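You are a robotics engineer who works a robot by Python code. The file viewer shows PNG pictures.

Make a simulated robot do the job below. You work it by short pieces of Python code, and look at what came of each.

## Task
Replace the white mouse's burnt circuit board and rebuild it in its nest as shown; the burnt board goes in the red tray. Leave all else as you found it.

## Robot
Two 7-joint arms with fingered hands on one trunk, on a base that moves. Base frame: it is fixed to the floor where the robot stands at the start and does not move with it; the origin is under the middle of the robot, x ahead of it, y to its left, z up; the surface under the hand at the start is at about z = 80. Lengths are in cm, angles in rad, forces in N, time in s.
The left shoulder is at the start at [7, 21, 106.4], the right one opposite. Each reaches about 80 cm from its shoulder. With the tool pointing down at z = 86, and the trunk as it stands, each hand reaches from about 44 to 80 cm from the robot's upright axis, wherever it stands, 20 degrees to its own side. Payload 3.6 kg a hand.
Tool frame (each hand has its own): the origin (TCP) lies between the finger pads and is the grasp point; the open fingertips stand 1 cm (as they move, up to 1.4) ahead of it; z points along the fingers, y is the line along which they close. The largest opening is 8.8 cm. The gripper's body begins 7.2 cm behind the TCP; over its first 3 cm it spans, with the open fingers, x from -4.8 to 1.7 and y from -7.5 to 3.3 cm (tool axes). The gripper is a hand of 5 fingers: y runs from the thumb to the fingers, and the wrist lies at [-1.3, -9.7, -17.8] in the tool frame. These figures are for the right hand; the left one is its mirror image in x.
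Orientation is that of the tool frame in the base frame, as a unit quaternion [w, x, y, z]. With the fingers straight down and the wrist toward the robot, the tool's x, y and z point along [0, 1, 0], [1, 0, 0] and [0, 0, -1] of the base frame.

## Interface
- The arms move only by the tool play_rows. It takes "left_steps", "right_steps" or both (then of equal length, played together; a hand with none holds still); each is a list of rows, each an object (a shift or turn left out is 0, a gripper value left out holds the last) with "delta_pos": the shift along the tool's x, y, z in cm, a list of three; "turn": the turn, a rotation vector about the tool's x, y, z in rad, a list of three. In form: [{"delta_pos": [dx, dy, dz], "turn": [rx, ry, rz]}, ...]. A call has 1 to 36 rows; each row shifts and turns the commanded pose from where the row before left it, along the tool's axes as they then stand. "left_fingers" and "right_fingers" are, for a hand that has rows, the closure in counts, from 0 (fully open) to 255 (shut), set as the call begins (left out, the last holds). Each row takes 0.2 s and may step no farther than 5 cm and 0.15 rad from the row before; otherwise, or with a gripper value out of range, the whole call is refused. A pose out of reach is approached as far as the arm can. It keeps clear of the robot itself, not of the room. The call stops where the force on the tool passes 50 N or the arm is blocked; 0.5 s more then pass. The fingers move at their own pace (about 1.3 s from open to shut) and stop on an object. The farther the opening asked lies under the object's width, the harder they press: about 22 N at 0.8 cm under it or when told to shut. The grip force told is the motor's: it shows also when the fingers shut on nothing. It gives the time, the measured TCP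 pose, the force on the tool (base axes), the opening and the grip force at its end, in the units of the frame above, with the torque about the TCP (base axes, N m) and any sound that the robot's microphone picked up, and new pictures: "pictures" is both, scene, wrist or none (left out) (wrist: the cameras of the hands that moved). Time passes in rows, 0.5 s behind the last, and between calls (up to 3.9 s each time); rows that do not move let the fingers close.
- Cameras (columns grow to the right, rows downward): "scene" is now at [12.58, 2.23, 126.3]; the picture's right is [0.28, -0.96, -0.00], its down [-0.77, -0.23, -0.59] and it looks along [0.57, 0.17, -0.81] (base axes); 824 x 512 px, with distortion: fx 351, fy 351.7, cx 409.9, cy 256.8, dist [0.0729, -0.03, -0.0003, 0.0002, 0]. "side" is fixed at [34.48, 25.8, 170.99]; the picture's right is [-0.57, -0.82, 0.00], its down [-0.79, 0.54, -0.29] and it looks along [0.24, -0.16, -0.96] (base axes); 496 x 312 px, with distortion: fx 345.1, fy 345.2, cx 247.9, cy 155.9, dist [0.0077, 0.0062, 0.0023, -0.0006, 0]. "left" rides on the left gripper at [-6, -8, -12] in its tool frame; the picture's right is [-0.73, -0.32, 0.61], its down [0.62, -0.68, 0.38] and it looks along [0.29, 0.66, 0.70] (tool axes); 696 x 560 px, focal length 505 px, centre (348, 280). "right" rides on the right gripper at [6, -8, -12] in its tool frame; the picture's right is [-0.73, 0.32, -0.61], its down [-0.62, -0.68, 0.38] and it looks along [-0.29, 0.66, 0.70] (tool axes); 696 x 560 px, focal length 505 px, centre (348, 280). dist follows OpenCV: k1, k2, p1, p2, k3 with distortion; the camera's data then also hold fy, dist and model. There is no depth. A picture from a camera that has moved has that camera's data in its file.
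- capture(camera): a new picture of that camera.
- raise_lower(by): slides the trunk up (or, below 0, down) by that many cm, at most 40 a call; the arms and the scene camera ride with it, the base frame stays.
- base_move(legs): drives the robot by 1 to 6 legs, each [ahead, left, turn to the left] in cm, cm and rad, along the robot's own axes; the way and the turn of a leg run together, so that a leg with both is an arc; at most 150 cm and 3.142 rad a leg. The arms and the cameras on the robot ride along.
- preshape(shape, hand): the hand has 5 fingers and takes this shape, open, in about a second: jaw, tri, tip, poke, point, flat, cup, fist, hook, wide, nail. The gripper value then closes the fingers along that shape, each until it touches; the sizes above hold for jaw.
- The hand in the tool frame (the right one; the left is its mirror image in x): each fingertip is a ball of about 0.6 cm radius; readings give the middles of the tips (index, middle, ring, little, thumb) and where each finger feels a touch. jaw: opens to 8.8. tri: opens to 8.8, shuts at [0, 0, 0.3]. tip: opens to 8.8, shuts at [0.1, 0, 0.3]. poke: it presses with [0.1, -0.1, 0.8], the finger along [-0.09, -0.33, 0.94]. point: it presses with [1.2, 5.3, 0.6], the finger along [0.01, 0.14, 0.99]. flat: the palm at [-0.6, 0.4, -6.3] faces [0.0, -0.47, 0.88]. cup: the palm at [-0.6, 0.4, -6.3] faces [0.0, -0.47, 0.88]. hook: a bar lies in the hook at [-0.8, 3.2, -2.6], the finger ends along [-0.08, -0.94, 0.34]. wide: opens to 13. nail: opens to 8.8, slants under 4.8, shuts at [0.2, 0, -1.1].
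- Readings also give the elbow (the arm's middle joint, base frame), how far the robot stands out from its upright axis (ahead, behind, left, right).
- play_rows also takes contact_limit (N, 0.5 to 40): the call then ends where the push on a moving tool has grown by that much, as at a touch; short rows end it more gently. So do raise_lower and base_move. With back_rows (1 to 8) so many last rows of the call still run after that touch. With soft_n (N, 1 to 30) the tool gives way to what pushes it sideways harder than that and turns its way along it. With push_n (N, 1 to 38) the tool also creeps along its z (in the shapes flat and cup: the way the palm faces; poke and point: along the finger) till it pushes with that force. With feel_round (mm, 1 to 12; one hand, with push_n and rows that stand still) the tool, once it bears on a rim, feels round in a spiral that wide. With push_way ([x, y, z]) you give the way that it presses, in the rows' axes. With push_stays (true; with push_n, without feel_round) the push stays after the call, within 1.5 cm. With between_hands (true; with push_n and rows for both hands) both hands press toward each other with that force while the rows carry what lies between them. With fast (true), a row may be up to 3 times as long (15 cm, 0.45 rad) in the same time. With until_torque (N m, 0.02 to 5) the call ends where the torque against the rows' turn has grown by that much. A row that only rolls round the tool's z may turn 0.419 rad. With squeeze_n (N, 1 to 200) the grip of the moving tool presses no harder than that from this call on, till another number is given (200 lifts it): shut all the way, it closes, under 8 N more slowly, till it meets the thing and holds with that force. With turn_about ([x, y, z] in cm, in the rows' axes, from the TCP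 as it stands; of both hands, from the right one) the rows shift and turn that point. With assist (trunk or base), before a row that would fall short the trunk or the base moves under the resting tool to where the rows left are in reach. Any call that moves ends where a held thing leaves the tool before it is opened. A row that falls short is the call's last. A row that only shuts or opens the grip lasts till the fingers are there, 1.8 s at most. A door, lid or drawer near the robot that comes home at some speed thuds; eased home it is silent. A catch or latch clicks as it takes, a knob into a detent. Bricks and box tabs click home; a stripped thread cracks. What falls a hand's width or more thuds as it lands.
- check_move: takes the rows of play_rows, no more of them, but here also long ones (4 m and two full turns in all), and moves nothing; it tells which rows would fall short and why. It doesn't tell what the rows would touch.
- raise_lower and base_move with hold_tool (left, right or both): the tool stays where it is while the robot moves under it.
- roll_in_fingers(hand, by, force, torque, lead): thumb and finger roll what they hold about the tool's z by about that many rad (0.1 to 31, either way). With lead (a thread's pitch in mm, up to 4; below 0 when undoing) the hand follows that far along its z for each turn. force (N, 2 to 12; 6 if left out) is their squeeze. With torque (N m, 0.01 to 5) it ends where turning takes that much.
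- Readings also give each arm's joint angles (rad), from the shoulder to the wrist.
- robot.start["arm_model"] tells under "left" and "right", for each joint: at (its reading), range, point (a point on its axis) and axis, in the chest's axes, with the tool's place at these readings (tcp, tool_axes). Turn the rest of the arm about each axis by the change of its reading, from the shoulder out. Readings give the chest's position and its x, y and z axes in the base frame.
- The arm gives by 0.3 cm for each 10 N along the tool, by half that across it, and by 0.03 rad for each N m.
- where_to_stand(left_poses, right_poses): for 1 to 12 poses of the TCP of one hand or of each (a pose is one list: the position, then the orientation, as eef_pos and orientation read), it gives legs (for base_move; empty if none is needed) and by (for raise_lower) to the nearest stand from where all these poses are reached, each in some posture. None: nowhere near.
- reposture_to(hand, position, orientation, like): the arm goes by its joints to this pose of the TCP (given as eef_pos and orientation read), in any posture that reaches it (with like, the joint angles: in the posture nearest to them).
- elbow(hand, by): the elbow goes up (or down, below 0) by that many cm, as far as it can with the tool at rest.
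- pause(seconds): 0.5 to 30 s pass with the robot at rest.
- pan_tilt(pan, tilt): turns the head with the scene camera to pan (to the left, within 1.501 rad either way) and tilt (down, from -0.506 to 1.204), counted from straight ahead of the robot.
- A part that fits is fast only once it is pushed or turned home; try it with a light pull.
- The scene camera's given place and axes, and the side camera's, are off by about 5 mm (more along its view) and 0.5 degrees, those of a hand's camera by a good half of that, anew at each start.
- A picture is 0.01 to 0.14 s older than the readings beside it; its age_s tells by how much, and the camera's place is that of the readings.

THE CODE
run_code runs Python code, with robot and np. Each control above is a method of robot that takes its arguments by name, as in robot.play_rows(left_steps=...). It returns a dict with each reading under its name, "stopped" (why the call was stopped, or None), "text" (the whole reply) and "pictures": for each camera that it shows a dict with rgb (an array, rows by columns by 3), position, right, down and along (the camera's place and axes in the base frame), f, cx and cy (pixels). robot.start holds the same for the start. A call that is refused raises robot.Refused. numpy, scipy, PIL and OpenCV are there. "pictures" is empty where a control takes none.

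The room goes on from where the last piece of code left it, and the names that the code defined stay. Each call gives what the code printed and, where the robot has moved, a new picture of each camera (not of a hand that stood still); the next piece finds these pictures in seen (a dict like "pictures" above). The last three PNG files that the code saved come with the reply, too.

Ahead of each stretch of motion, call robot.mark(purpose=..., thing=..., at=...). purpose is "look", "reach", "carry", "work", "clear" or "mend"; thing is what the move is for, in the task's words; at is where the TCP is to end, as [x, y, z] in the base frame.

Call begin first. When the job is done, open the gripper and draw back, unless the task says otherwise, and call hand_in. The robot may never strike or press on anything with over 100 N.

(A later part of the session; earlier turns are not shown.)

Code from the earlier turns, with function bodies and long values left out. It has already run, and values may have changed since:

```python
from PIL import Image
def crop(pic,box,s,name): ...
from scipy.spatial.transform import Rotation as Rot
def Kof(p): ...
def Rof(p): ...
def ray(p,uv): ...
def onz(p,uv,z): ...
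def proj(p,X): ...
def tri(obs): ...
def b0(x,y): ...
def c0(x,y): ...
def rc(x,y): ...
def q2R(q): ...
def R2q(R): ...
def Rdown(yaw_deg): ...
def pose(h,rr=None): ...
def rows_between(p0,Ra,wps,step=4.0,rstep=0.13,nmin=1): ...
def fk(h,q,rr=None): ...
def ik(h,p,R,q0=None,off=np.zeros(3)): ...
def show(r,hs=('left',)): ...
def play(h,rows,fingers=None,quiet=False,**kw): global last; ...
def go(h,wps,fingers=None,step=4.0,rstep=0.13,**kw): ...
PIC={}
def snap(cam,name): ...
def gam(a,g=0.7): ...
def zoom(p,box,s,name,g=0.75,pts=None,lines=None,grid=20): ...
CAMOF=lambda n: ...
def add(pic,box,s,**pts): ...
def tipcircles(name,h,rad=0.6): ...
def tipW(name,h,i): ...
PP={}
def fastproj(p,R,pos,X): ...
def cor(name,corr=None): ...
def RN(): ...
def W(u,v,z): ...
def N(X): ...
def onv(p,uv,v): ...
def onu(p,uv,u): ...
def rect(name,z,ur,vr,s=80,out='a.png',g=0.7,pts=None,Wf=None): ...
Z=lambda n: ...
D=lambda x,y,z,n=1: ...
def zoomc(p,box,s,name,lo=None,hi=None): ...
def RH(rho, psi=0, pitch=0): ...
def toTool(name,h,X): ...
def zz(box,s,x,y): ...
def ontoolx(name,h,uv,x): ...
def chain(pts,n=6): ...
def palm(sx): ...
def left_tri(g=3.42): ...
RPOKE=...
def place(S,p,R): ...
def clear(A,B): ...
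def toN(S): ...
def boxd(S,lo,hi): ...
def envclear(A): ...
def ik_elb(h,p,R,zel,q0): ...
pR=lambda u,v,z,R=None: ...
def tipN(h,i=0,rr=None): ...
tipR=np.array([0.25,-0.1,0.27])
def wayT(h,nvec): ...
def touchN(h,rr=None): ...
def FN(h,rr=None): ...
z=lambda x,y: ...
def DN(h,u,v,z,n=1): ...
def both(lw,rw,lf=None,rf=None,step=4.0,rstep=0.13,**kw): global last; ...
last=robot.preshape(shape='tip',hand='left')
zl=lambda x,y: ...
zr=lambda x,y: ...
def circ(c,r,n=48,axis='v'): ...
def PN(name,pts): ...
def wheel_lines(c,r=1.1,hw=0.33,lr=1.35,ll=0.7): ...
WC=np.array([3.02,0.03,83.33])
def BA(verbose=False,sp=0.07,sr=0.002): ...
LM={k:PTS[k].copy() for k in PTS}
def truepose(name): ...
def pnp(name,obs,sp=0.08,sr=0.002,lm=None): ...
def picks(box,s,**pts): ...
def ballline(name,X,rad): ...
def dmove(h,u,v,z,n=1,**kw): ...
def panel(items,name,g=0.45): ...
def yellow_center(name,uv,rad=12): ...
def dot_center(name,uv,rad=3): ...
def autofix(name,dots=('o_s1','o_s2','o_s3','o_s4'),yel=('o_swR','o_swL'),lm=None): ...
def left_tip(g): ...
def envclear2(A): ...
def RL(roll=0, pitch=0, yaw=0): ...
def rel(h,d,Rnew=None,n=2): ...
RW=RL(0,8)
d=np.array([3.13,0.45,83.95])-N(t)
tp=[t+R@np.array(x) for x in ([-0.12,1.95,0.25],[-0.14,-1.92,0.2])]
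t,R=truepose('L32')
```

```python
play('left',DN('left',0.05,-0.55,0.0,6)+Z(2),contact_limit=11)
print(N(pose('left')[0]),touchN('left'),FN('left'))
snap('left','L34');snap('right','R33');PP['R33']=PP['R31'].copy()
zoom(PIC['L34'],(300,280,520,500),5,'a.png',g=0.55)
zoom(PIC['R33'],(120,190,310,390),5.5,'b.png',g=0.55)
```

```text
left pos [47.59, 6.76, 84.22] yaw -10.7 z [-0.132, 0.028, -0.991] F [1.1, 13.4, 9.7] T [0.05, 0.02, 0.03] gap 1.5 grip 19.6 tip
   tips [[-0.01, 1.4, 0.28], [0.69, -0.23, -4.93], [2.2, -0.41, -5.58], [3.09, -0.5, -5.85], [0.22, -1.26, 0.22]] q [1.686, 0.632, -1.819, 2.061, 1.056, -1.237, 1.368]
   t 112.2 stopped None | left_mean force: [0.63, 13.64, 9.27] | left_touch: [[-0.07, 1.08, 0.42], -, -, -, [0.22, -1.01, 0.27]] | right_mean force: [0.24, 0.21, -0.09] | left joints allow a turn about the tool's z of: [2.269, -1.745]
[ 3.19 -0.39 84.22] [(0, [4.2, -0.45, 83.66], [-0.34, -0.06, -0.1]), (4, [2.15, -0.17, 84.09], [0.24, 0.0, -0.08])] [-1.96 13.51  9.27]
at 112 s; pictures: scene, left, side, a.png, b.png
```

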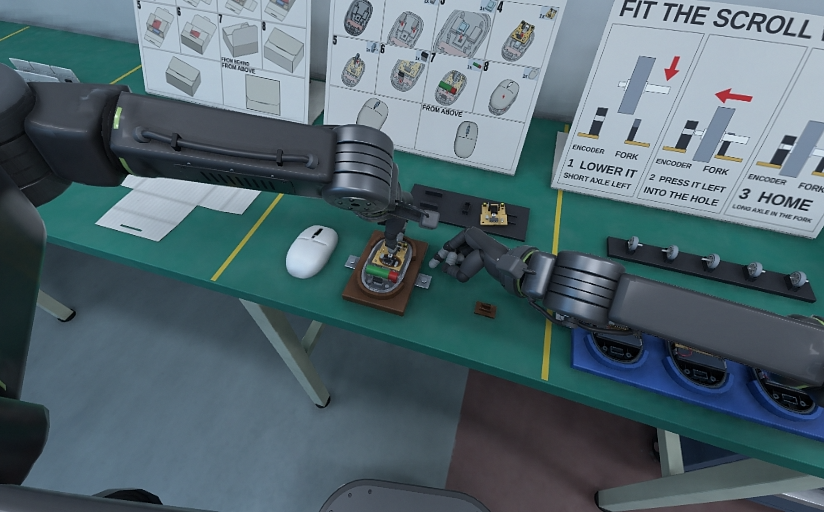

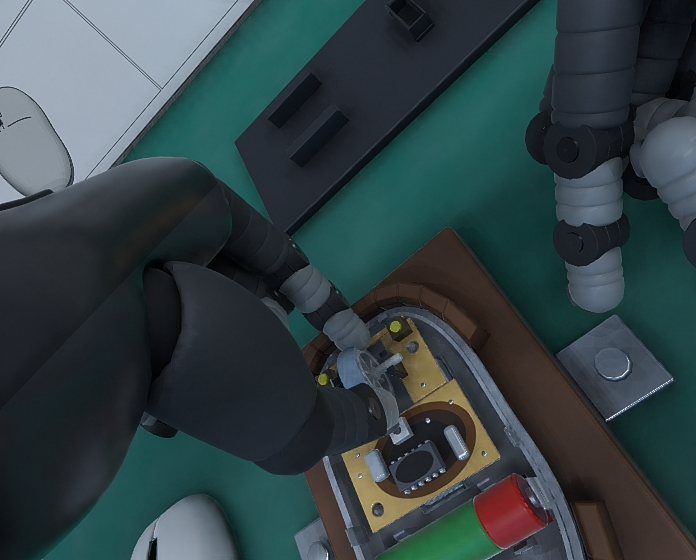

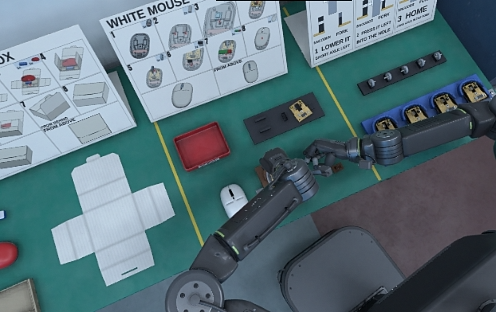

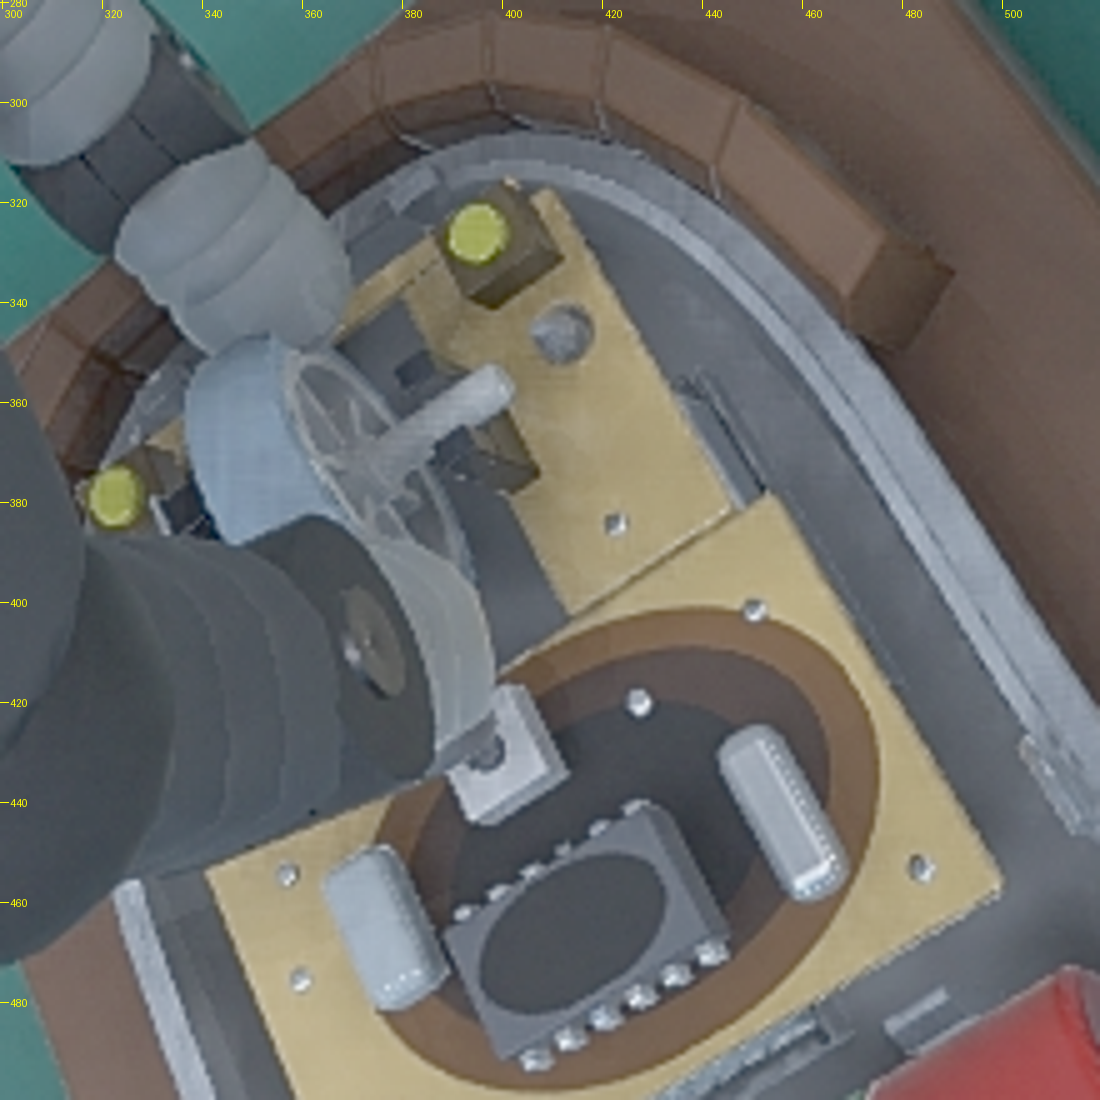

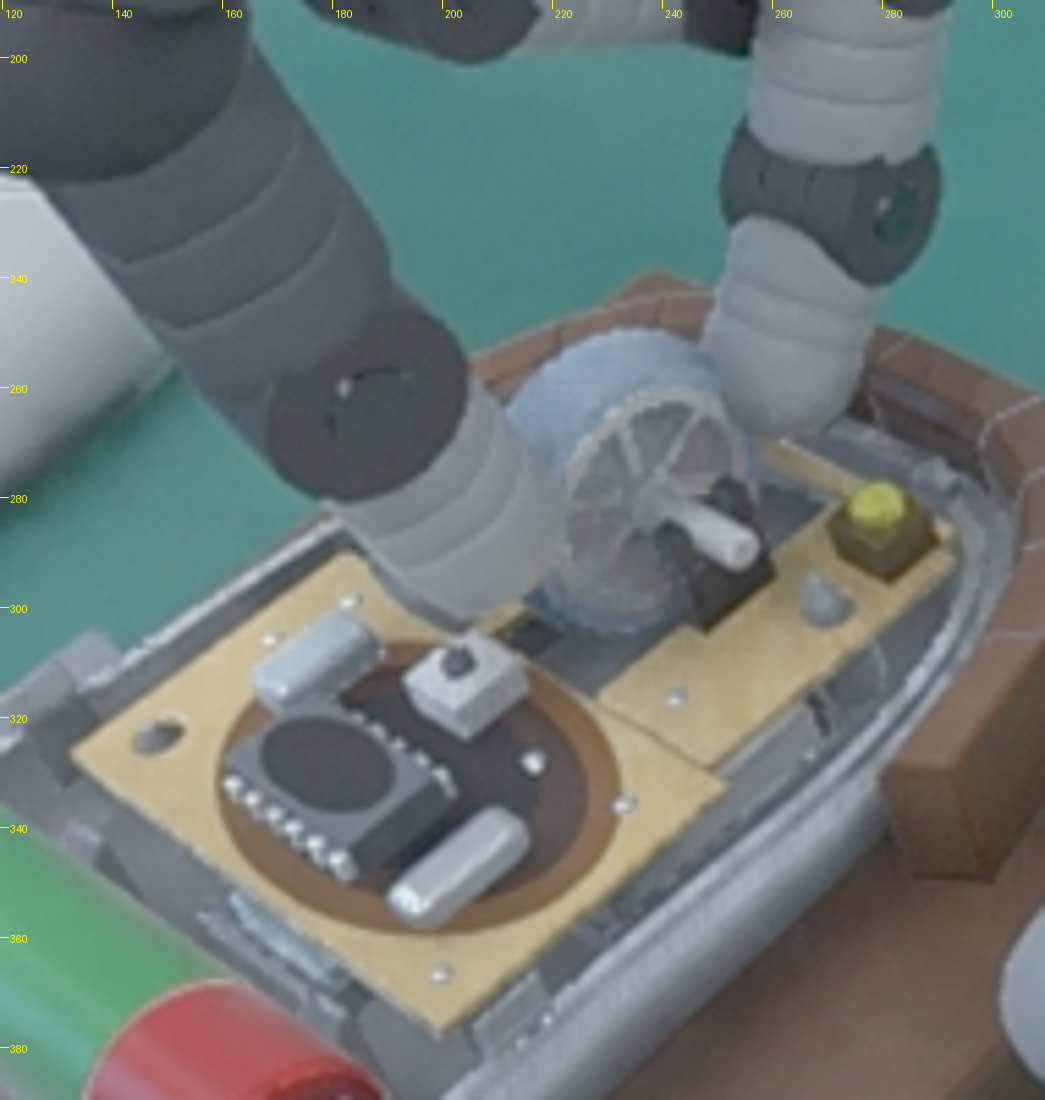

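```python
robot.mark(purpose="mend", thing="scroll wheel", at=W(3.1,0.3,84.1).tolist())
play('left',DN('left',0,1.05,0.1,4)+Z(1),quiet=True);print(FN('left'))
play('left',Z(1),fingers=175,quiet=True);print(last['left_finger_gap'],N(pose('left')[0]),FN('left'))
def mirror(S): S=S.copy();S[:,0]*=-1;return S
LPOKE=mirror(RPOKE);tipL=tipR*np.array([-1,1,1])
def RW2(rho,pitch,yaw=0): return RN()@Rot.from_euler('z',yaw,degrees=True).as_matrix()@Rot.from_euler('y',pitch,degrees=True).as_matrix()@Rot.from_euler('x',rho,degrees=True).as_matrix()@Rdown(0)
def envL(A):
    S=toN(A)
    return min((S[:,2]-S[:,3]).min()-80.2,boxd(S[3:],(-6,-3.7,80),(6,3.7,82.75)),boxd(S,(-3,-2.7,80),(-1.6,2.7,83.35)),boxd(S[1:],(2.5,0.5,80),(3.5,0.95,83.8))+0.15,boxd(S,(-6,9.8,80),(5.3,16.4,82.6)))
for rho in (15,25,35):
    Rr=RW2(rho,8);pr_=W(3.05,0.15,83.65)-Rr@np.array([0,0,0.25])
    RA=np.vstack([place(mirror(left_tip(g)),pr_,Rr) for g in (1.45,2.0)])
    q,e=ik_elb('right',pr_,Rr,108,np.array(last['right_joint angles']));print('RIGHT',rho,q,round(e,2),fk('right',q)[2][3],robot.check_move(right_steps=rows_between(*pose('right'),[(pr_+[0,0,4],Rr),(pr_,Rr)]))['text'][:60])
    res=[]
    for rl in (20,25,30,35,40,45,50):
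      for yaw in (0,-15,-30,-45,-60):
        for pit in (-25,-15,-5,5):
            R=RL(rl,pit,yaw);p=W(2.6,1.58,83.15)-R@tipL;A=place(LPOKE,p,R)
            res.append((clear(A,RA),envL(A),rl,yaw,pit,RN().T@R@np.array([0.09,-0.33,0.94])))
    res=[x for x in res if x[0]>0.3 and x[1]>0.1];res.sort(key=lambda x:x[-1][2])
    for x in res[:5]:
        R=RL(x[2],x[4],x[3]);p=W(2.6,1.58,83.15)-R@tipL;q,e=ik_elb('left',p,R,102,np.array(last['left_joint angles']))
        print('   ',np.round(x[:5],2),x[5],q,round(e,2),fk('left',q)[2][3])
```

```text
[-0.89  1.97  5.4 ]
2.57 [ 3.36  0.16 84.24] [-0.03  0.01  0.29]
RIGHT 15 [ 1.64  0.24 -1.79  1.86 -2.14  1.3  -1.1 ] 0.0 [ 37.43 -25.66 108.  ] right hand would fall short: row 5, 6, 7 (row 5: the arm wou
    [  0.68   0.34  20.     0.   -15.  ] [-0.08 -0.26 -0.96] [ 1.34  0.99 -1.7   2.3   0.35 -0.93  1.7 ] 0.0 [ 25.63  45.09 102.  ]
    [  0.84   0.24  20.   -15.   -15.  ] [-0.14 -0.23 -0.96] [ 1.31  1.05 -1.64  2.2   0.62 -0.63  1.29] 0.0 [ 24.15  46.17 102.  ]
    [  0.77   0.13  20.   -30.   -15.  ] [-0.19 -0.18 -0.96] [ 1.31  1.05 -1.6   2.07  1.21 -0.46  0.58] 0.0 [ 24.19  46.14 102.  ]
    [  0.54   0.36  20.     0.   -25.  ] [ 0.1  -0.25 -0.96] [ 1.37  0.98 -1.85  2.35 -0.01 -1.02  1.96] 0.0 [ 25.91  44.87 102.  ]
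    [  0.81   0.28  20.   -15.   -25.  ] [ 0.03 -0.27 -0.96] [ 1.32  1.08 -1.76  2.26  0.11 -0.61  1.71] 0.0 [ 23.42  46.65 102.  ]
RIGHT 25 [ 1.64  0.32 -1.84  1.94 -2.26  1.15 -0.94] 0.0 [ 36.95 -28.16 108.  ] right hand would fall short: row 5, 6 (row 5: the arm would 
    [  0.82   0.34  20.     0.   -15.  ] [-0.08 -0.26 -0.96] [ 1.34  0.99 -1.7   2.3   0.35 -0.93  1.7 ] 0.0 [ 25.63  45.09 102.  ]
    [  0.84   0.24  20.   -15.   -15.  ] [-0.14 -0.23 -0.96] [ 1.31  1.05 -1.64  2.2   0.62 -0.63  1.29] 0.0 [ 24.15  46.17 102.  ]
    [  0.77   0.13  20.   -30.   -15.  ] [-0.19 -0.18 -0.96] [ 1.31  1.05 -1.6   2.07  1.21 -0.46  0.58] 0.0 [ 24.19  46.14 102.  ]
    [  0.67   0.36  20.     0.   -25.  ] [ 0.1  -0.25 -0.96] [ 1.37  0.98 -1.85  2.35 -0.01 -1.02  1.96] 0.0 [ 25.91  44.87 102.  ]
    [  0.81   0.28  20.   -15.   -25.  ] [ 0.03 -0.27 -0.96] [ 1.32  1.08 -1.76  2.26  0.11 -0.61  1.71] 0.0 [ 23.42  46.65 102.  ]
RIGHT 35 [ 1.65  0.39 -1.91  2.01 -2.43  1.01 -0.73] 0.0 [ 36.39 -30.18 108.  ] right hand would fall short: row 4, 5 (row 4: the arm would 
    [  0.89   0.34  20.     0.   -15.  ] [-0.08 -0.26 -0.96] [ 1.34  0.99 -1.7   2.3   0.35 -0.93  1.7 ] 0.0 [ 25.63  45.09 102.  ]
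    [  0.84   0.24  20.   -15.   -15.  ] [-0.14 -0.23 -0.96] [ 1.31  1.05 -1.64  2.2   0.62 -0.63  1.29] 0.0 [ 24.15  46.17 102.  ]
    [  0.77   0.13  20.   -30.   -15.  ] [-0.19 -0.18 -0.96] [ 1.31  1.05 -1.6   2.07  1.21 -0.46  0.58] 0.0 [ 24.19  46.14 102.  ]
    [  0.75   0.36  20.     0.   -25.  ] [ 0.1  -0.25 -0.96] [ 1.37  0.98 -1.85  2.35 -0.01 -1.02  1.96] 0.0 [ 25.91  44.87 102.  ]
    [  0.81   0.28  20.   -15.   -25.  ] [ 0.03 -0.27 -0.96] [ 1.32  1.08 -1.76  2.26  0.11 -0.61  1.71] 0.0 [ 23.42  46.65 102.  ]
at 116 s; pictures: scene, left, side
```

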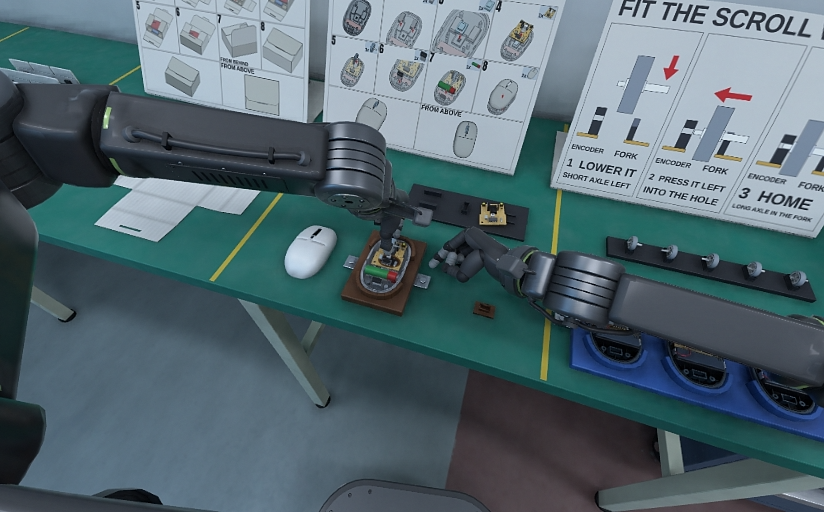

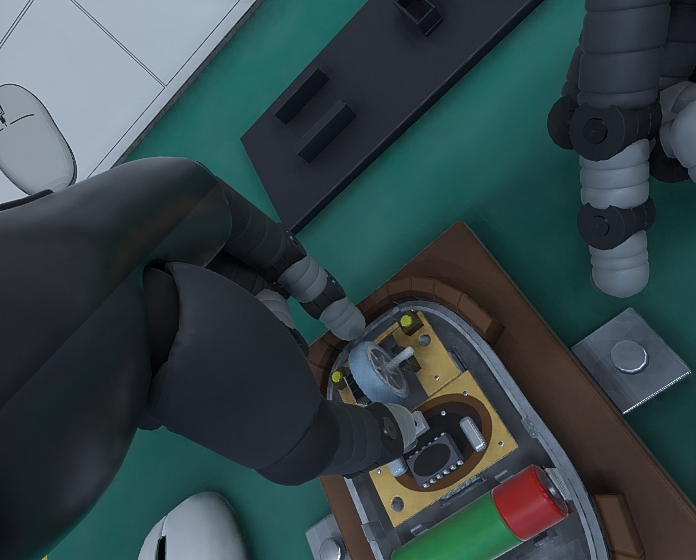

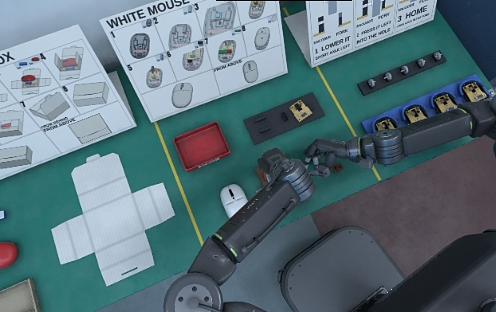

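```python
RLH=RL(35,-10,-25);RRW=RW2(28,8)
pL=lambda u,v,z,R=None:W(u,v,z)-(RLH if R is None else R)@tipL
pRW=lambda u,v,z,R=None:W(u,v,z)-(RRW if R is None else R)@np.array([0,0,0.25])
A=place(LPOKE,pL(2.6,1.58,83.15),RLH);RA=np.vstack([place(mirror(left_tip(g)),pRW(3.05,0.15,83.65),RRW) for g in (1.45,2.2)])
print(clear(A,RA),envL(A),RN().T@RLH@np.array([0.09,-0.33,0.94]))
robot.mark(purpose="reach", thing="burnt circuit board", at=pL(2.6,1.58,83.15).tolist())
t,R=pose('left')
go('left',[(t+[0,0,2.6],R,2),(pL(2.6,3.2,87),RLH,4)],step=2.5,rstep=0.11)
last=robot.preshape(shape='poke',hand='left');last=robot.preshape(shape='tip',hand='right');show(last,('left','right'))
lw=[(pL(2.55,1.75,84.3),RLH,5)];rw=[(pRW(2.4,-3.5,86.6),RW2(40,5,8),3),(pRW(3.05,-0.2,85.3),RRW,3)]
L=rows_between(*pose('left'),lw);Rr=rows_between(*pose('right'),rw);n=max(len(L),len(Rr))
print(robot.check_move(left_steps=L+Z(n-len(L)),right_steps=Rr+Z(n-len(Rr)))['text'])
```

```text
0.8083922508066556 0.2073819720579941 [-0.35 -0.38 -0.86]
left pos [47.74, 10.85, 86.84] yaw -29.7 z [-0.189, -0.564, -0.804] F [-0.6, -0.6, -0.2] T [0.01, 0.0, 0.0] gap 2.58 grip 0.1 tip
   tips [[-0.01, 2.06, 0.4], [0.85, -0.28, -3.98], [2.09, -0.63, -4.65], [3.15, -0.63, -5.17], [0.0, -2.01, 0.33]] q [1.477, 1.103, -1.696, 1.997, 1.838, -0.456, 0.29]
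   t 118.3 stopped None | left joints allow a turn about the tool's z of: [0.0, 0.0]
left pos [47.84, 10.59, 86.85] yaw -29.9 z [-0.189, -0.563, -0.804] F [0.2, 0.7, 0.1] T [0.0, 0.02, 0.02] gap 0.0 grip 0.0 poke
   tips [[-0.14, -0.08, 0.17], [0.66, -0.26, -3.82], [2.13, -0.52, -4.71], [3.07, -0.68, -5.24], [-0.5, -0.28, -3.4]] q [1.475, 1.1, -1.698, 1.997, 1.834, -0.456, 0.293]
right pos [44.4, 0.49, 83.86] yaw 7.9 z [-0.079, 0.786, -0.613] F [0.1, 0.7, 0.7] T [-0.02, 0.0, 0.01] gap 7.99 grip 0.1 tip
   tips [[-0.01, 4.71, 0.28], [-0.78, -0.24, -3.88], [-2.05, -0.6, -4.67], [-3.09, -0.7, -5.14], [-0.03, -4.58, 0.18]] q [1.011, 0.883, -1.419, 2.201, -2.653, 0.576, -1.321]
   t 120.8 stopped None | 
every row is in reach
left fingertips at the last pose, as now bent (base frame): [[47.3, 9.1, 84.2], [48.4, 12.1, 87.0], [48.9, 13.6, 86.8], [49.4, 14.6, 86.6], [47.7, 11.0, 87.3]]
right fingertips at the last pose, as now bent (base frame): [[51.9, 6.1, 84.6], [47.0, 4.3, 88.6], [46.4, 2.8, 88.7], [46.1, 1.8, 88.7], [42.5, 7.8, 86.1]]
at 121 s; pictures: scene, right, left, side
```

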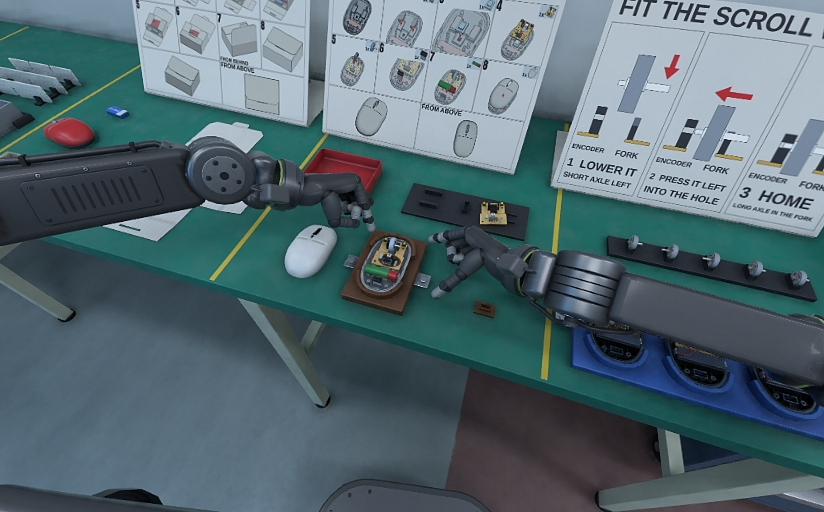

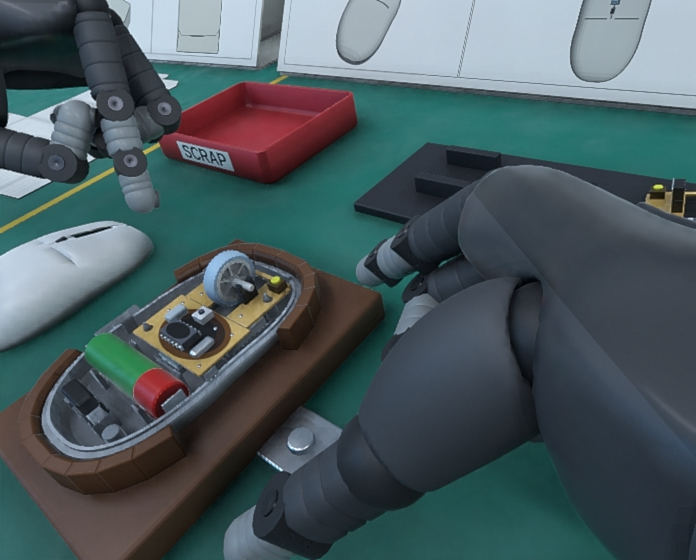

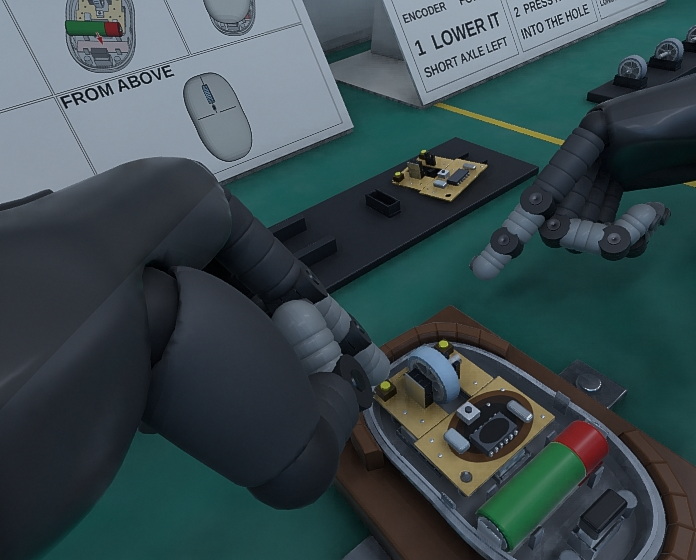

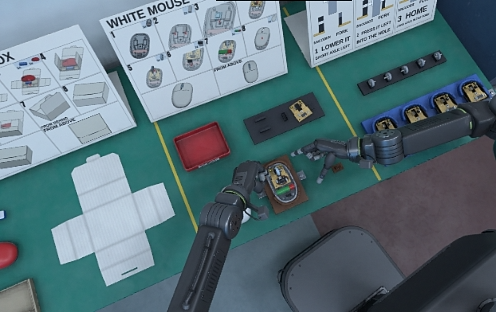

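```python
import inspect
for c,n in (('left','L35'),('right','R34'),('scene','S13'),('side','D2')): snap(c,n)
Image.fromarray(gam(PIC['L35']['rgb'],0.75)).save('a.png')
Image.fromarray(gam(PIC['R34']['rgb'],0.75)).save('b.png')
zoom(PIC['S13'],(250,120,600,400),3,'c.png')
print(last['text'])
```

```text
t: 120.8
left_eef_pos: [47.84, 10.59, 86.85]
left_orientation: [0.212, 0.833, 0.457, -0.23]
left_contact_force: [0.2, 0.7, 0.1]
left_wrist_torque: [0.0, 0.02, 0.02]
left_finger_gap: 0.0
left_gripper_force: 0.0
left_shape: poke
left_fingertips: [[-0.14, -0.08, 0.17], [0.66, -0.26, -3.82], [2.13, -0.52, -4.71], [3.07, -0.68, -5.24], [-0.5, -0.28, -3.4]]
left_joint angles: [1.475, 1.1, -1.698, 1.997, 1.834, -0.456, 0.293]
left_elbow: [23.63, 47.08, 104.91]
right_eef_pos: [44.4, 0.49, 83.86]
right_orientation: [-0.317, 0.582, 0.684, 0.305]
right_contact_force: [0.1, 0.7, 0.7]
right_wrist_torque: [-0.02, 0.0, 0.01]
right_finger_gap: 7.99
right_gripper_force: 0.1
right_shape: tip
right_fingertips: [[-0.01, 4.71, 0.28], [-0.78, -0.24, -3.88], [-2.05, -0.6, -4.67], [-3.09, -0.7, -5.14], [-0.03, -4.58, 0.18]]
right_joint angles: [1.011, 0.883, -1.419, 2.201, -2.653, 0.576, -1.321]
right_elbow: [25.8, -42.9, 95.57]
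trunk travel left (down, up): [-60.3, 33.7]
robot x, y, heading: [0.19, -0.09, -0.001]
stands out: [53.5, 26.7, 53.9, 49.5]
chest position: [0.23, -0.03, 106.59]
chest axes: [[1.0, 0.0, -0.0025], [0.0, 1.0, -0.0003], [0.0025, 0.0003, 1.0]]
head pan, tilt: [0.122, 0.92]
at 121 s; pictures: a.png, b.png, c.png
```

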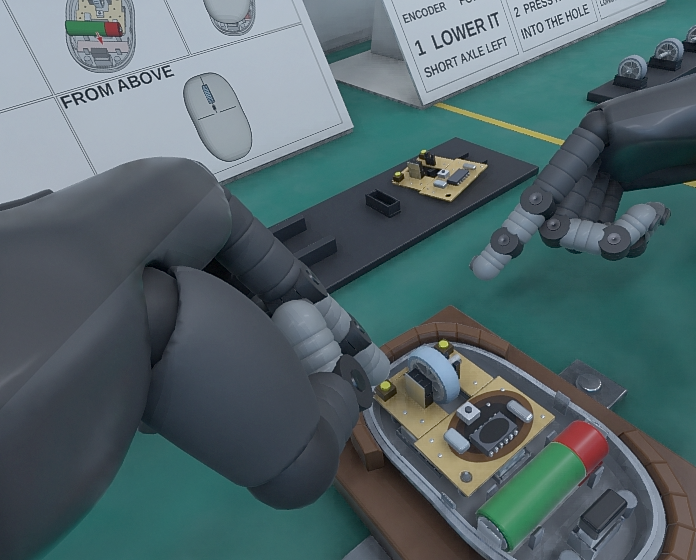

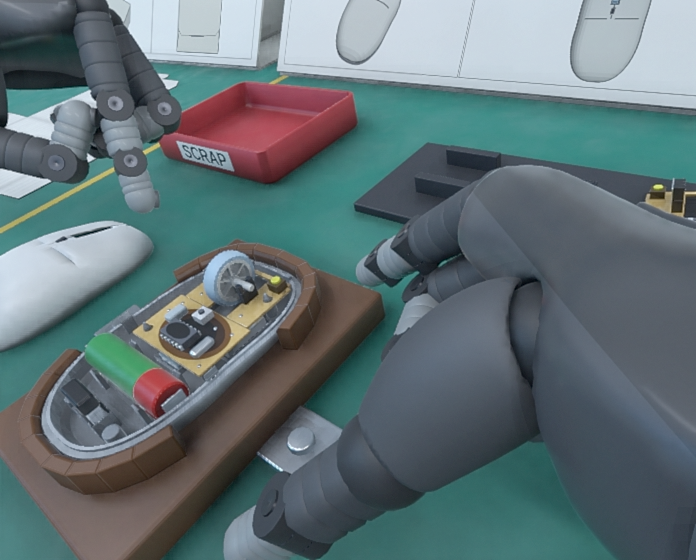

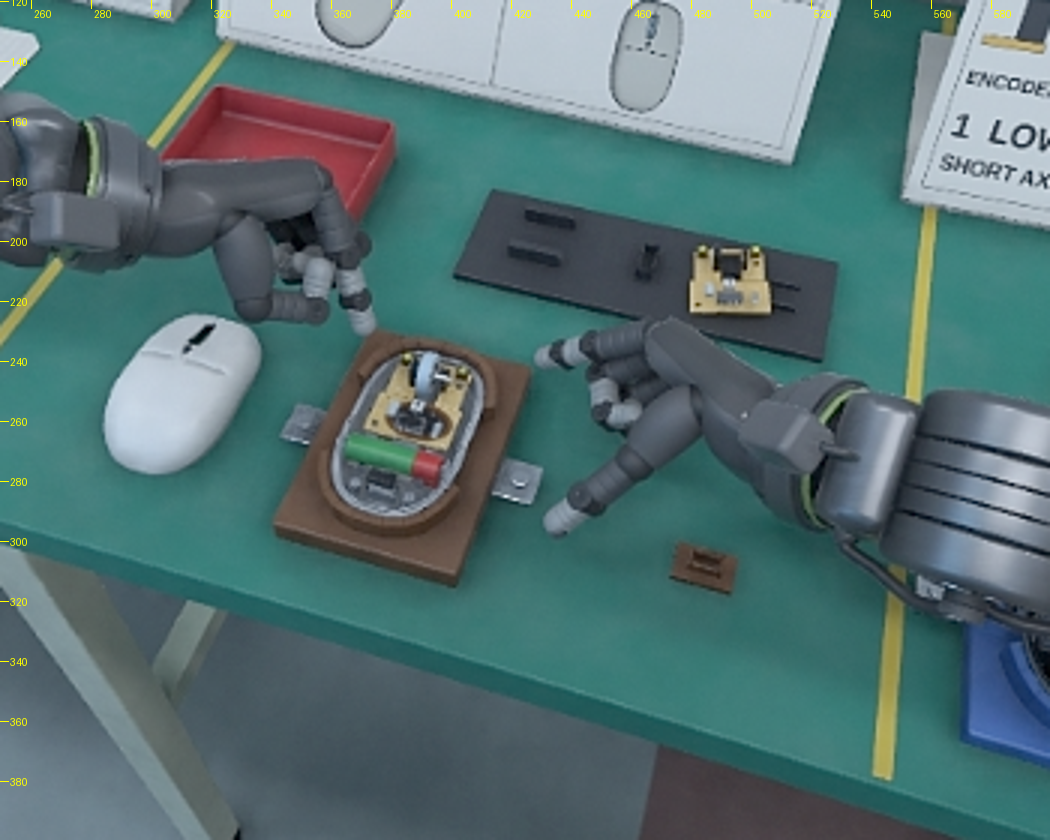

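```python
print(list(PIC.keys()))
zoom(PIC['S13'],(0,0,824,512),1.6,'a.png',grid=0)
zoom(PIC['L35'],(360,320,560,520),5,'b.png')
zoom(PIC['R34'],(120,230,320,430),5,'c.png')
```

```text
['L1', 'S3', 'S0', 'S1', 'D0', 'R0', 'L0', 'L2', 'S4', 'L3', 'S5', 'L4', 'S6', 'L5', 'L6', 'S7', 'S8', 'R1', 'D1', 'R2', 'S9', 'L7', 'R3', 'S10', 'R4', 'L8', 'R5', 'L9', 'R6', 'L10', 'R7', 'L11', 'R8', 'R9', 'L12', 'R10', 'R11', 'R12', 'R13', 'R14', 'R15', 'L13', 'R16', 'R17', 'L14', 'L15', 'R18', 'R19', 'L16', 'R20', 'L17', 'S11', 'L18', 'L19', 'S12', 'R21', 'L20', 'R22', 'L21', 'R23', 'L22', 'R24', 'L23', 'R25', 'L24', 'L25', 'R26', 'R27', 'L26', 'R28', 'L27', 'L28', 'R29', 'L29', 'R30', 'L30', 'L31', 'R31', 'L32', 'L33', 'R32', 'L34', 'R33', 'L35', 'R34', 'S13', 'D2']
at 121 s; pictures: a.png, b.png, c.png
```

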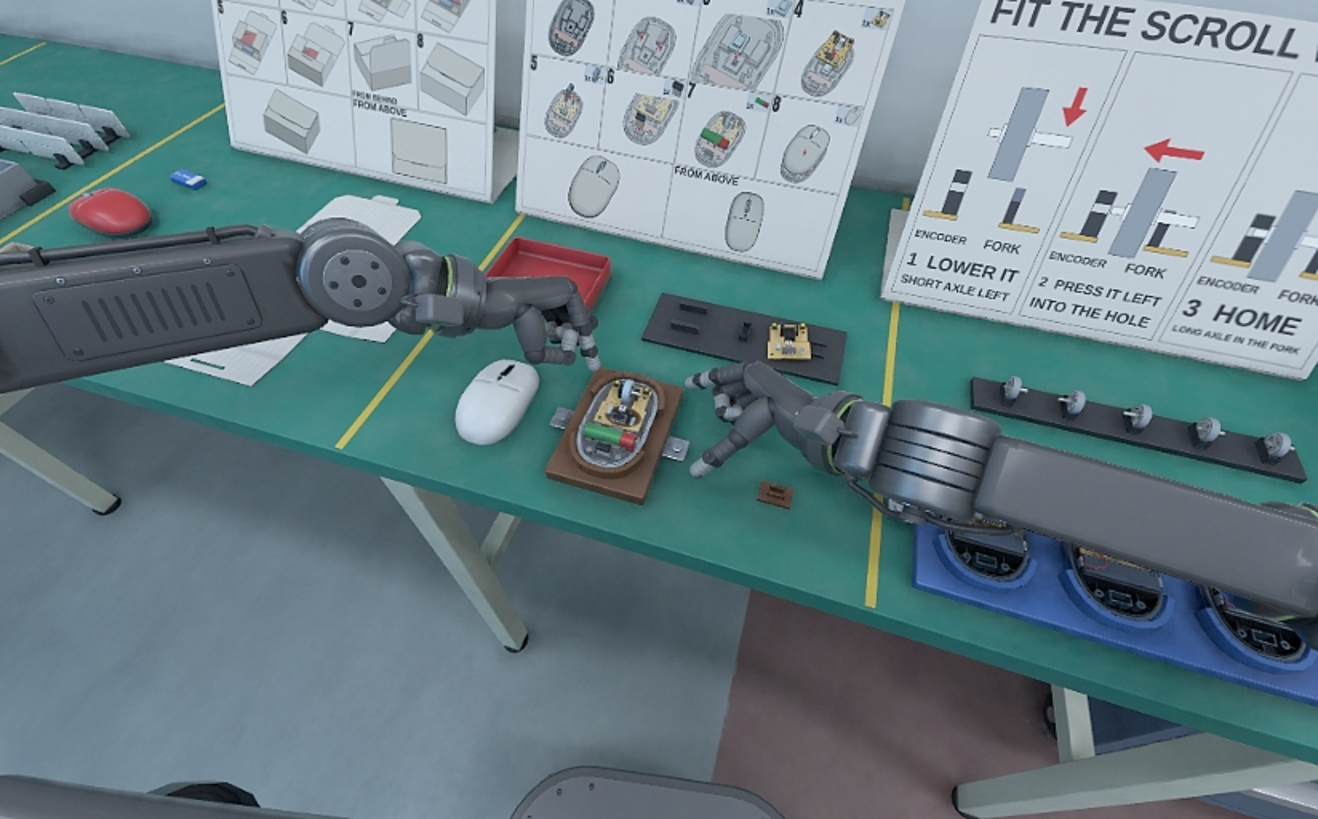

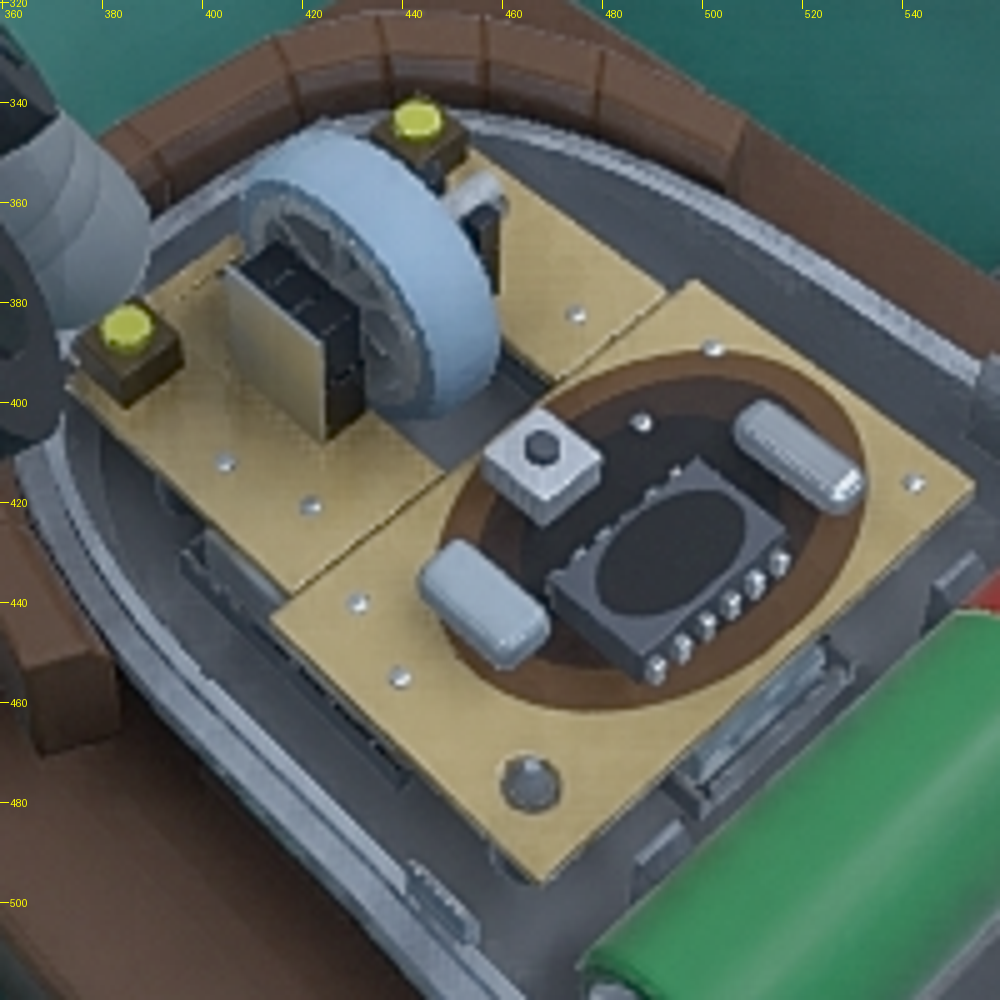

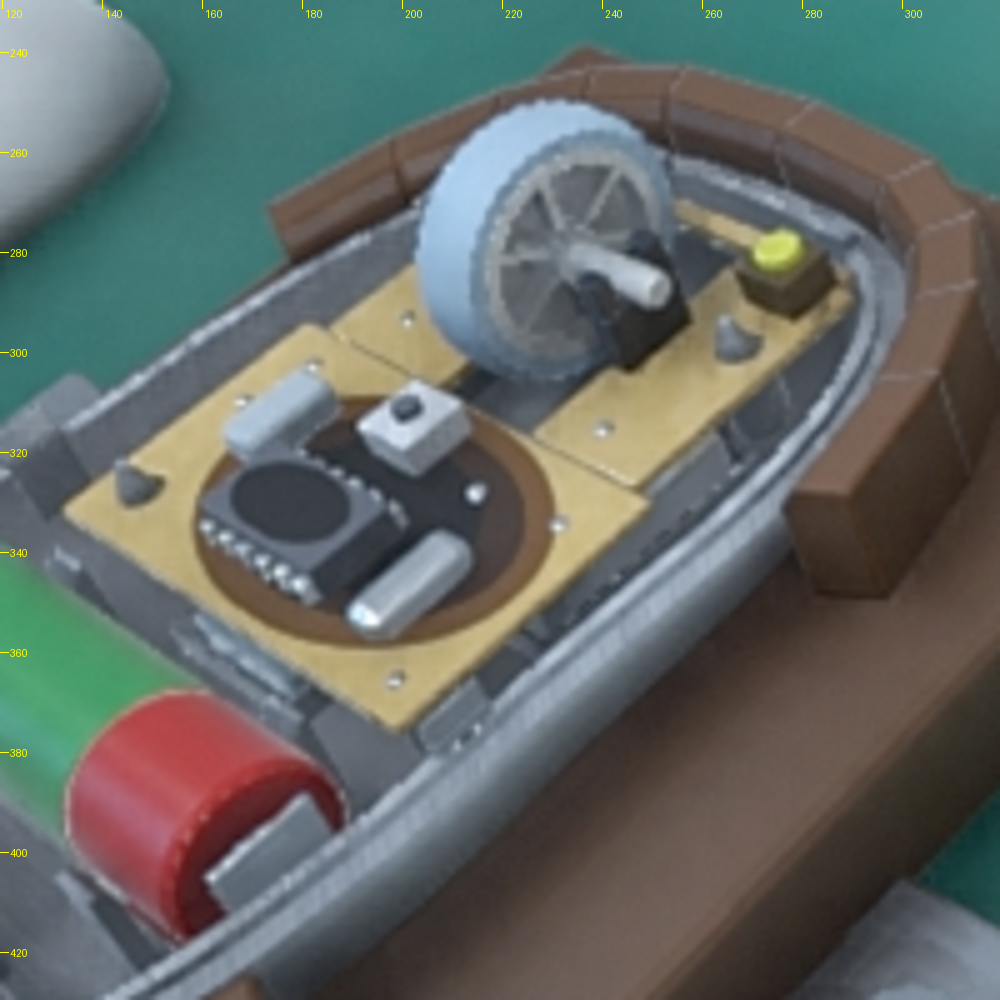

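```python
robot.mark(purpose="reach",thing="scroll wheel of the burnt board",at=[float(x) for x in rw[-1][0]])
both(lw,rw,rf=160)
snap('left','L36');snap('right','R35')
Image.fromarray(gam(PIC['L36']['rgb'],0.75)).save('a.png')
Image.fromarray(gam(PIC['R35']['rgb'],0.75)).save('b.png')
print(tipN('left',0),tipN('right',0),tipN('right',4))
```

```text
left pos [47.63, 9.34, 84.36] yaw -29.9 z [-0.19, -0.555, -0.81] F [-0.6, 0.6, -0.6] T [0.0, -0.01, 0.0] gap 0.0 grip 0.1 poke
   tips [[-0.19, 0.12, 0.24], [0.66, -0.26, -3.82], [2.13, -0.52, -4.71], [3.07, -0.68, -5.24], [-0.46, -0.21, -3.38]] q [1.445, 1.054, -1.742, 1.988, 1.733, -0.394, 0.361]
right pos [47.36, 6.92, 85.5] yaw -10.9 z [-0.033, 0.486, -0.873] F [0.6, 1.2, 0.3] T [0.0, 0.01, -0.01] gap 3.16 grip 0.1 tip
   tips [[0.0, 2.25, 0.32], [-0.78, -0.24, -3.88], [-2.1, -0.58, -4.54], [-3.09, -0.7, -5.14], [-0.06, -2.28, 0.35]] q [1.405, 0.4, -1.555, 2.005, -2.356, 1.326, -1.079]
   t 123.2 stopped None | left joints allow a turn about the tool's z of: [0.0, 0.0] | right joints allow a turn about the tool's z of: [2.269, -2.967]
[ 2.77  1.83 84.29] [ 5.12 -0.12 84.9 ] [ 0.63 -0.16 85.49]
at 123 s; pictures: scene, right, left, side, a.png, b.png
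```

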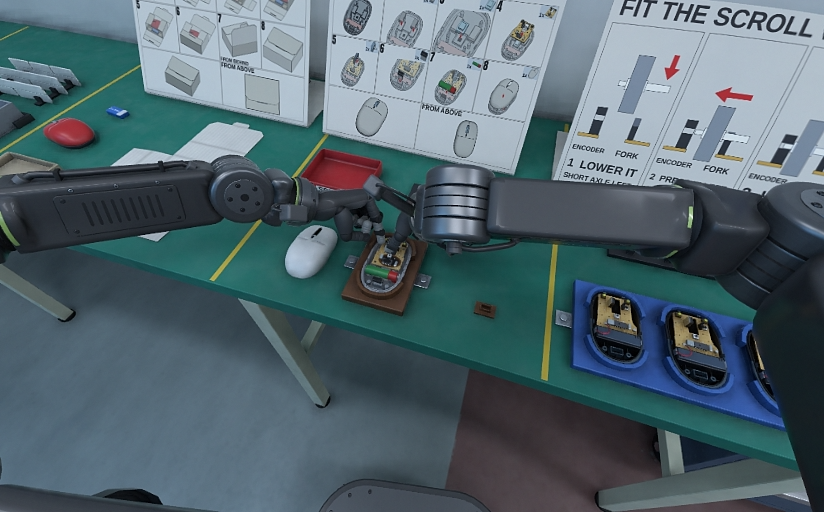

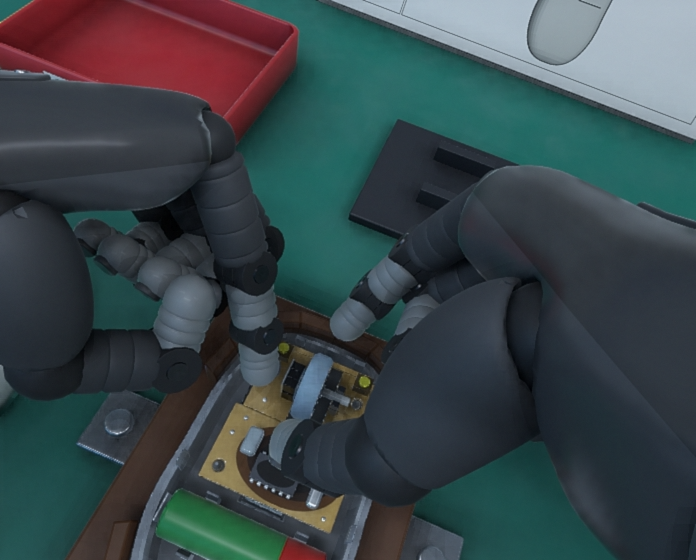

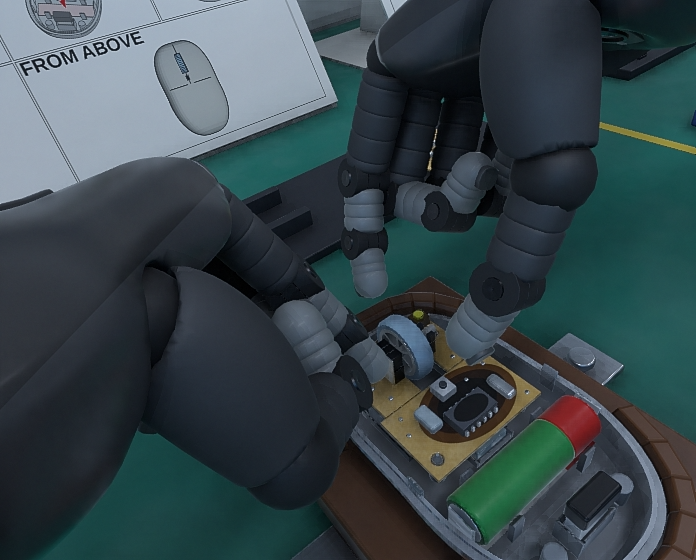

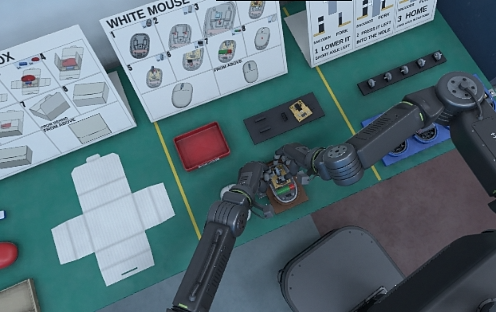

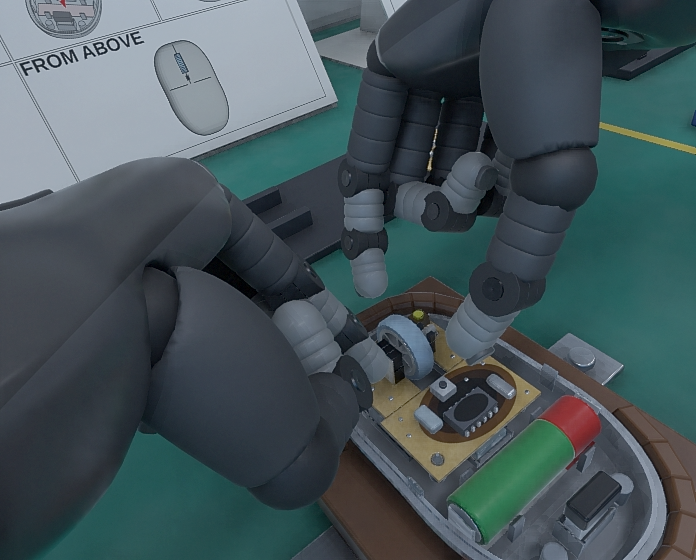

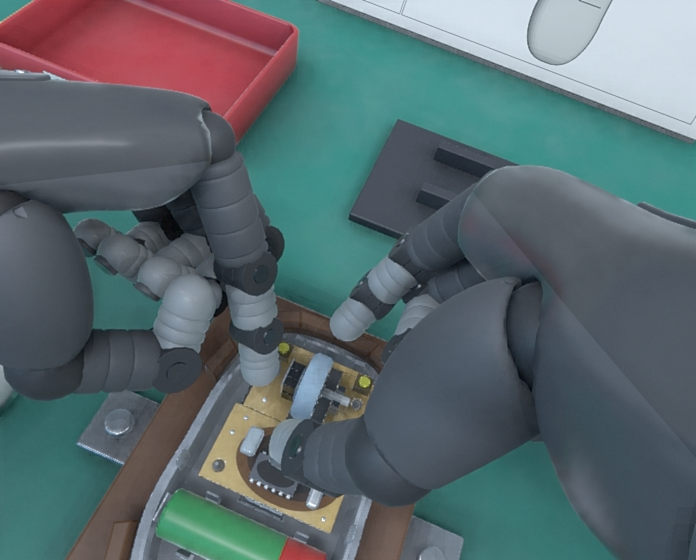

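```python
print(autofix('L36'));print(autofix('R35'))
print({k:N(v).round(2) for k,v in LM.items()})
for n,h in (('L36','left'),('R35','right')):
    t,R=truepose(n);print(n,PP[n].round(3),N(t).round(2),N(pose(h)[0]).round(2))
    for i in (0,4): print('  tip',i,N(t+R@np.array(last[h+'_fingertips'][i])).round(2))
tl,Rl=truepose('L36');tr,Rr=truepose('R35')
bl=tl+Rl@np.array(last['left_fingertips'][0]);bi=tr+Rr@np.array(last['right_fingertips'][0]);bt=tr+Rr@np.array(last['right_fingertips'][4])
```

```text
{'o_swR': [0.4, 0.2], 'o_s1': [-0.2, -0.2], 'o_s2': [-0.1, 0.3], 'o_s3': [-0.1, -0.2], 'o_s4': [0.3, -0.0]}
{'o_swR': [0.2, -0.1], 'o_swL': [-0.3, 0.2], 'o_s3': [0.1, -0.0]}
{'nNR': array([-6.69, -4.75, 81.42]), 'nFR': array([ 6.77, -4.7 , 81.42]), 'nFL': array([ 6.76,  4.72, 81.42]), 'tLn': array([-1.14,  6.98, 80.39]), 'tLf': array([ 1.17,  6.99, 80.39]), 'bL': array([ 0.02,  6.01, 80.72]), 'tRn': array([-1.11, -6.91, 80.38]), 'tRf': array([ 1.2 , -6.94, 80.39]), 'bR': array([ 0.04, -5.96, 80.72]), 'dpi': array([ 1.36,  0.02, 84.89]), 'nNL': array([-6.71,  4.72, 81.42]), 'mFL': array([20.97,  1.96, 80.51]), 'mNL': array([13.04,  1.81, 80.51]), 'mFR': array([ 20.97, -19.96,  80.51]), 'mNR': array([ 13.12, -19.83,  80.51]), 'blFL': array([  6.96, -28.1 ,  80.97]), 'blbolt': array([  0.11, -26.73,  80.62]), 'bltf': array([  1.18, -25.78,  80.29]), 'bltn': array([ -1.09, -25.85,  80.21]), 'wsNL': array([ 13.95, -32.84,  80.75]), 'brFL': array([ -1.05, -14.49,  80.37]), 'brNL': array([ -2.93, -14.46,  80.38]), 'brNR': array([ -2.87, -17.41,  80.42]), 'brFR': array([ -0.96, -17.44,  80.37]), 'o_swR': array([ 4.04, -1.54, 83.07]), 'o_dpi': array([ 1.29,  0.02, 82.96]), 'o_s1': array([ 2.1 , -1.29, 82.61]), 'o_s2': array([ 1.11, -0.88, 82.61]), 'o_stR': array([ 1.75, -2.22,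 82.56]), 'o_forkRB': array([ 2.66, -1.  , 82.61]), 'o_RR': array([-0.77, -2.22, 82.55]), 'o_RL': array([-0.77,  2.25, 82.55]), 'o_s3': array([-0.49, -1.88, 82.61]), 'o_s4': array([ 1.2 , -1.79, 82.62]), 'o_stL': array([ 1.76,  2.24, 82.54]), 'bossR': array([-3.86, -1.35, 82.49]), 'wRRo': array([-2.81, -3.65, 82.7 ]), 'o_swL': array([ 4.03,  1.56, 83.08])}
L36 [ 0.17  0.16  0.02  0.   -0.   -0.  ] [ 2.62  2.12 84.14] [ 2.74  2.15 84.36]
  tip 0 [ 2.65  1.8  84.07]
  tip 4 [ 2.55  3.82 87.1 ]
R35 [ 0.2   0.13 -0.03  0.   -0.    0.  ] [ 2.92 -0.51 85.4 ] [ 2.93 -0.28 85.5 ]
  tip 0 [ 5.11 -0.36 84.81]
  tip 4 [ 0.61 -0.4  85.39]
at 123 s; pictures: none, as the robot has not moved
```

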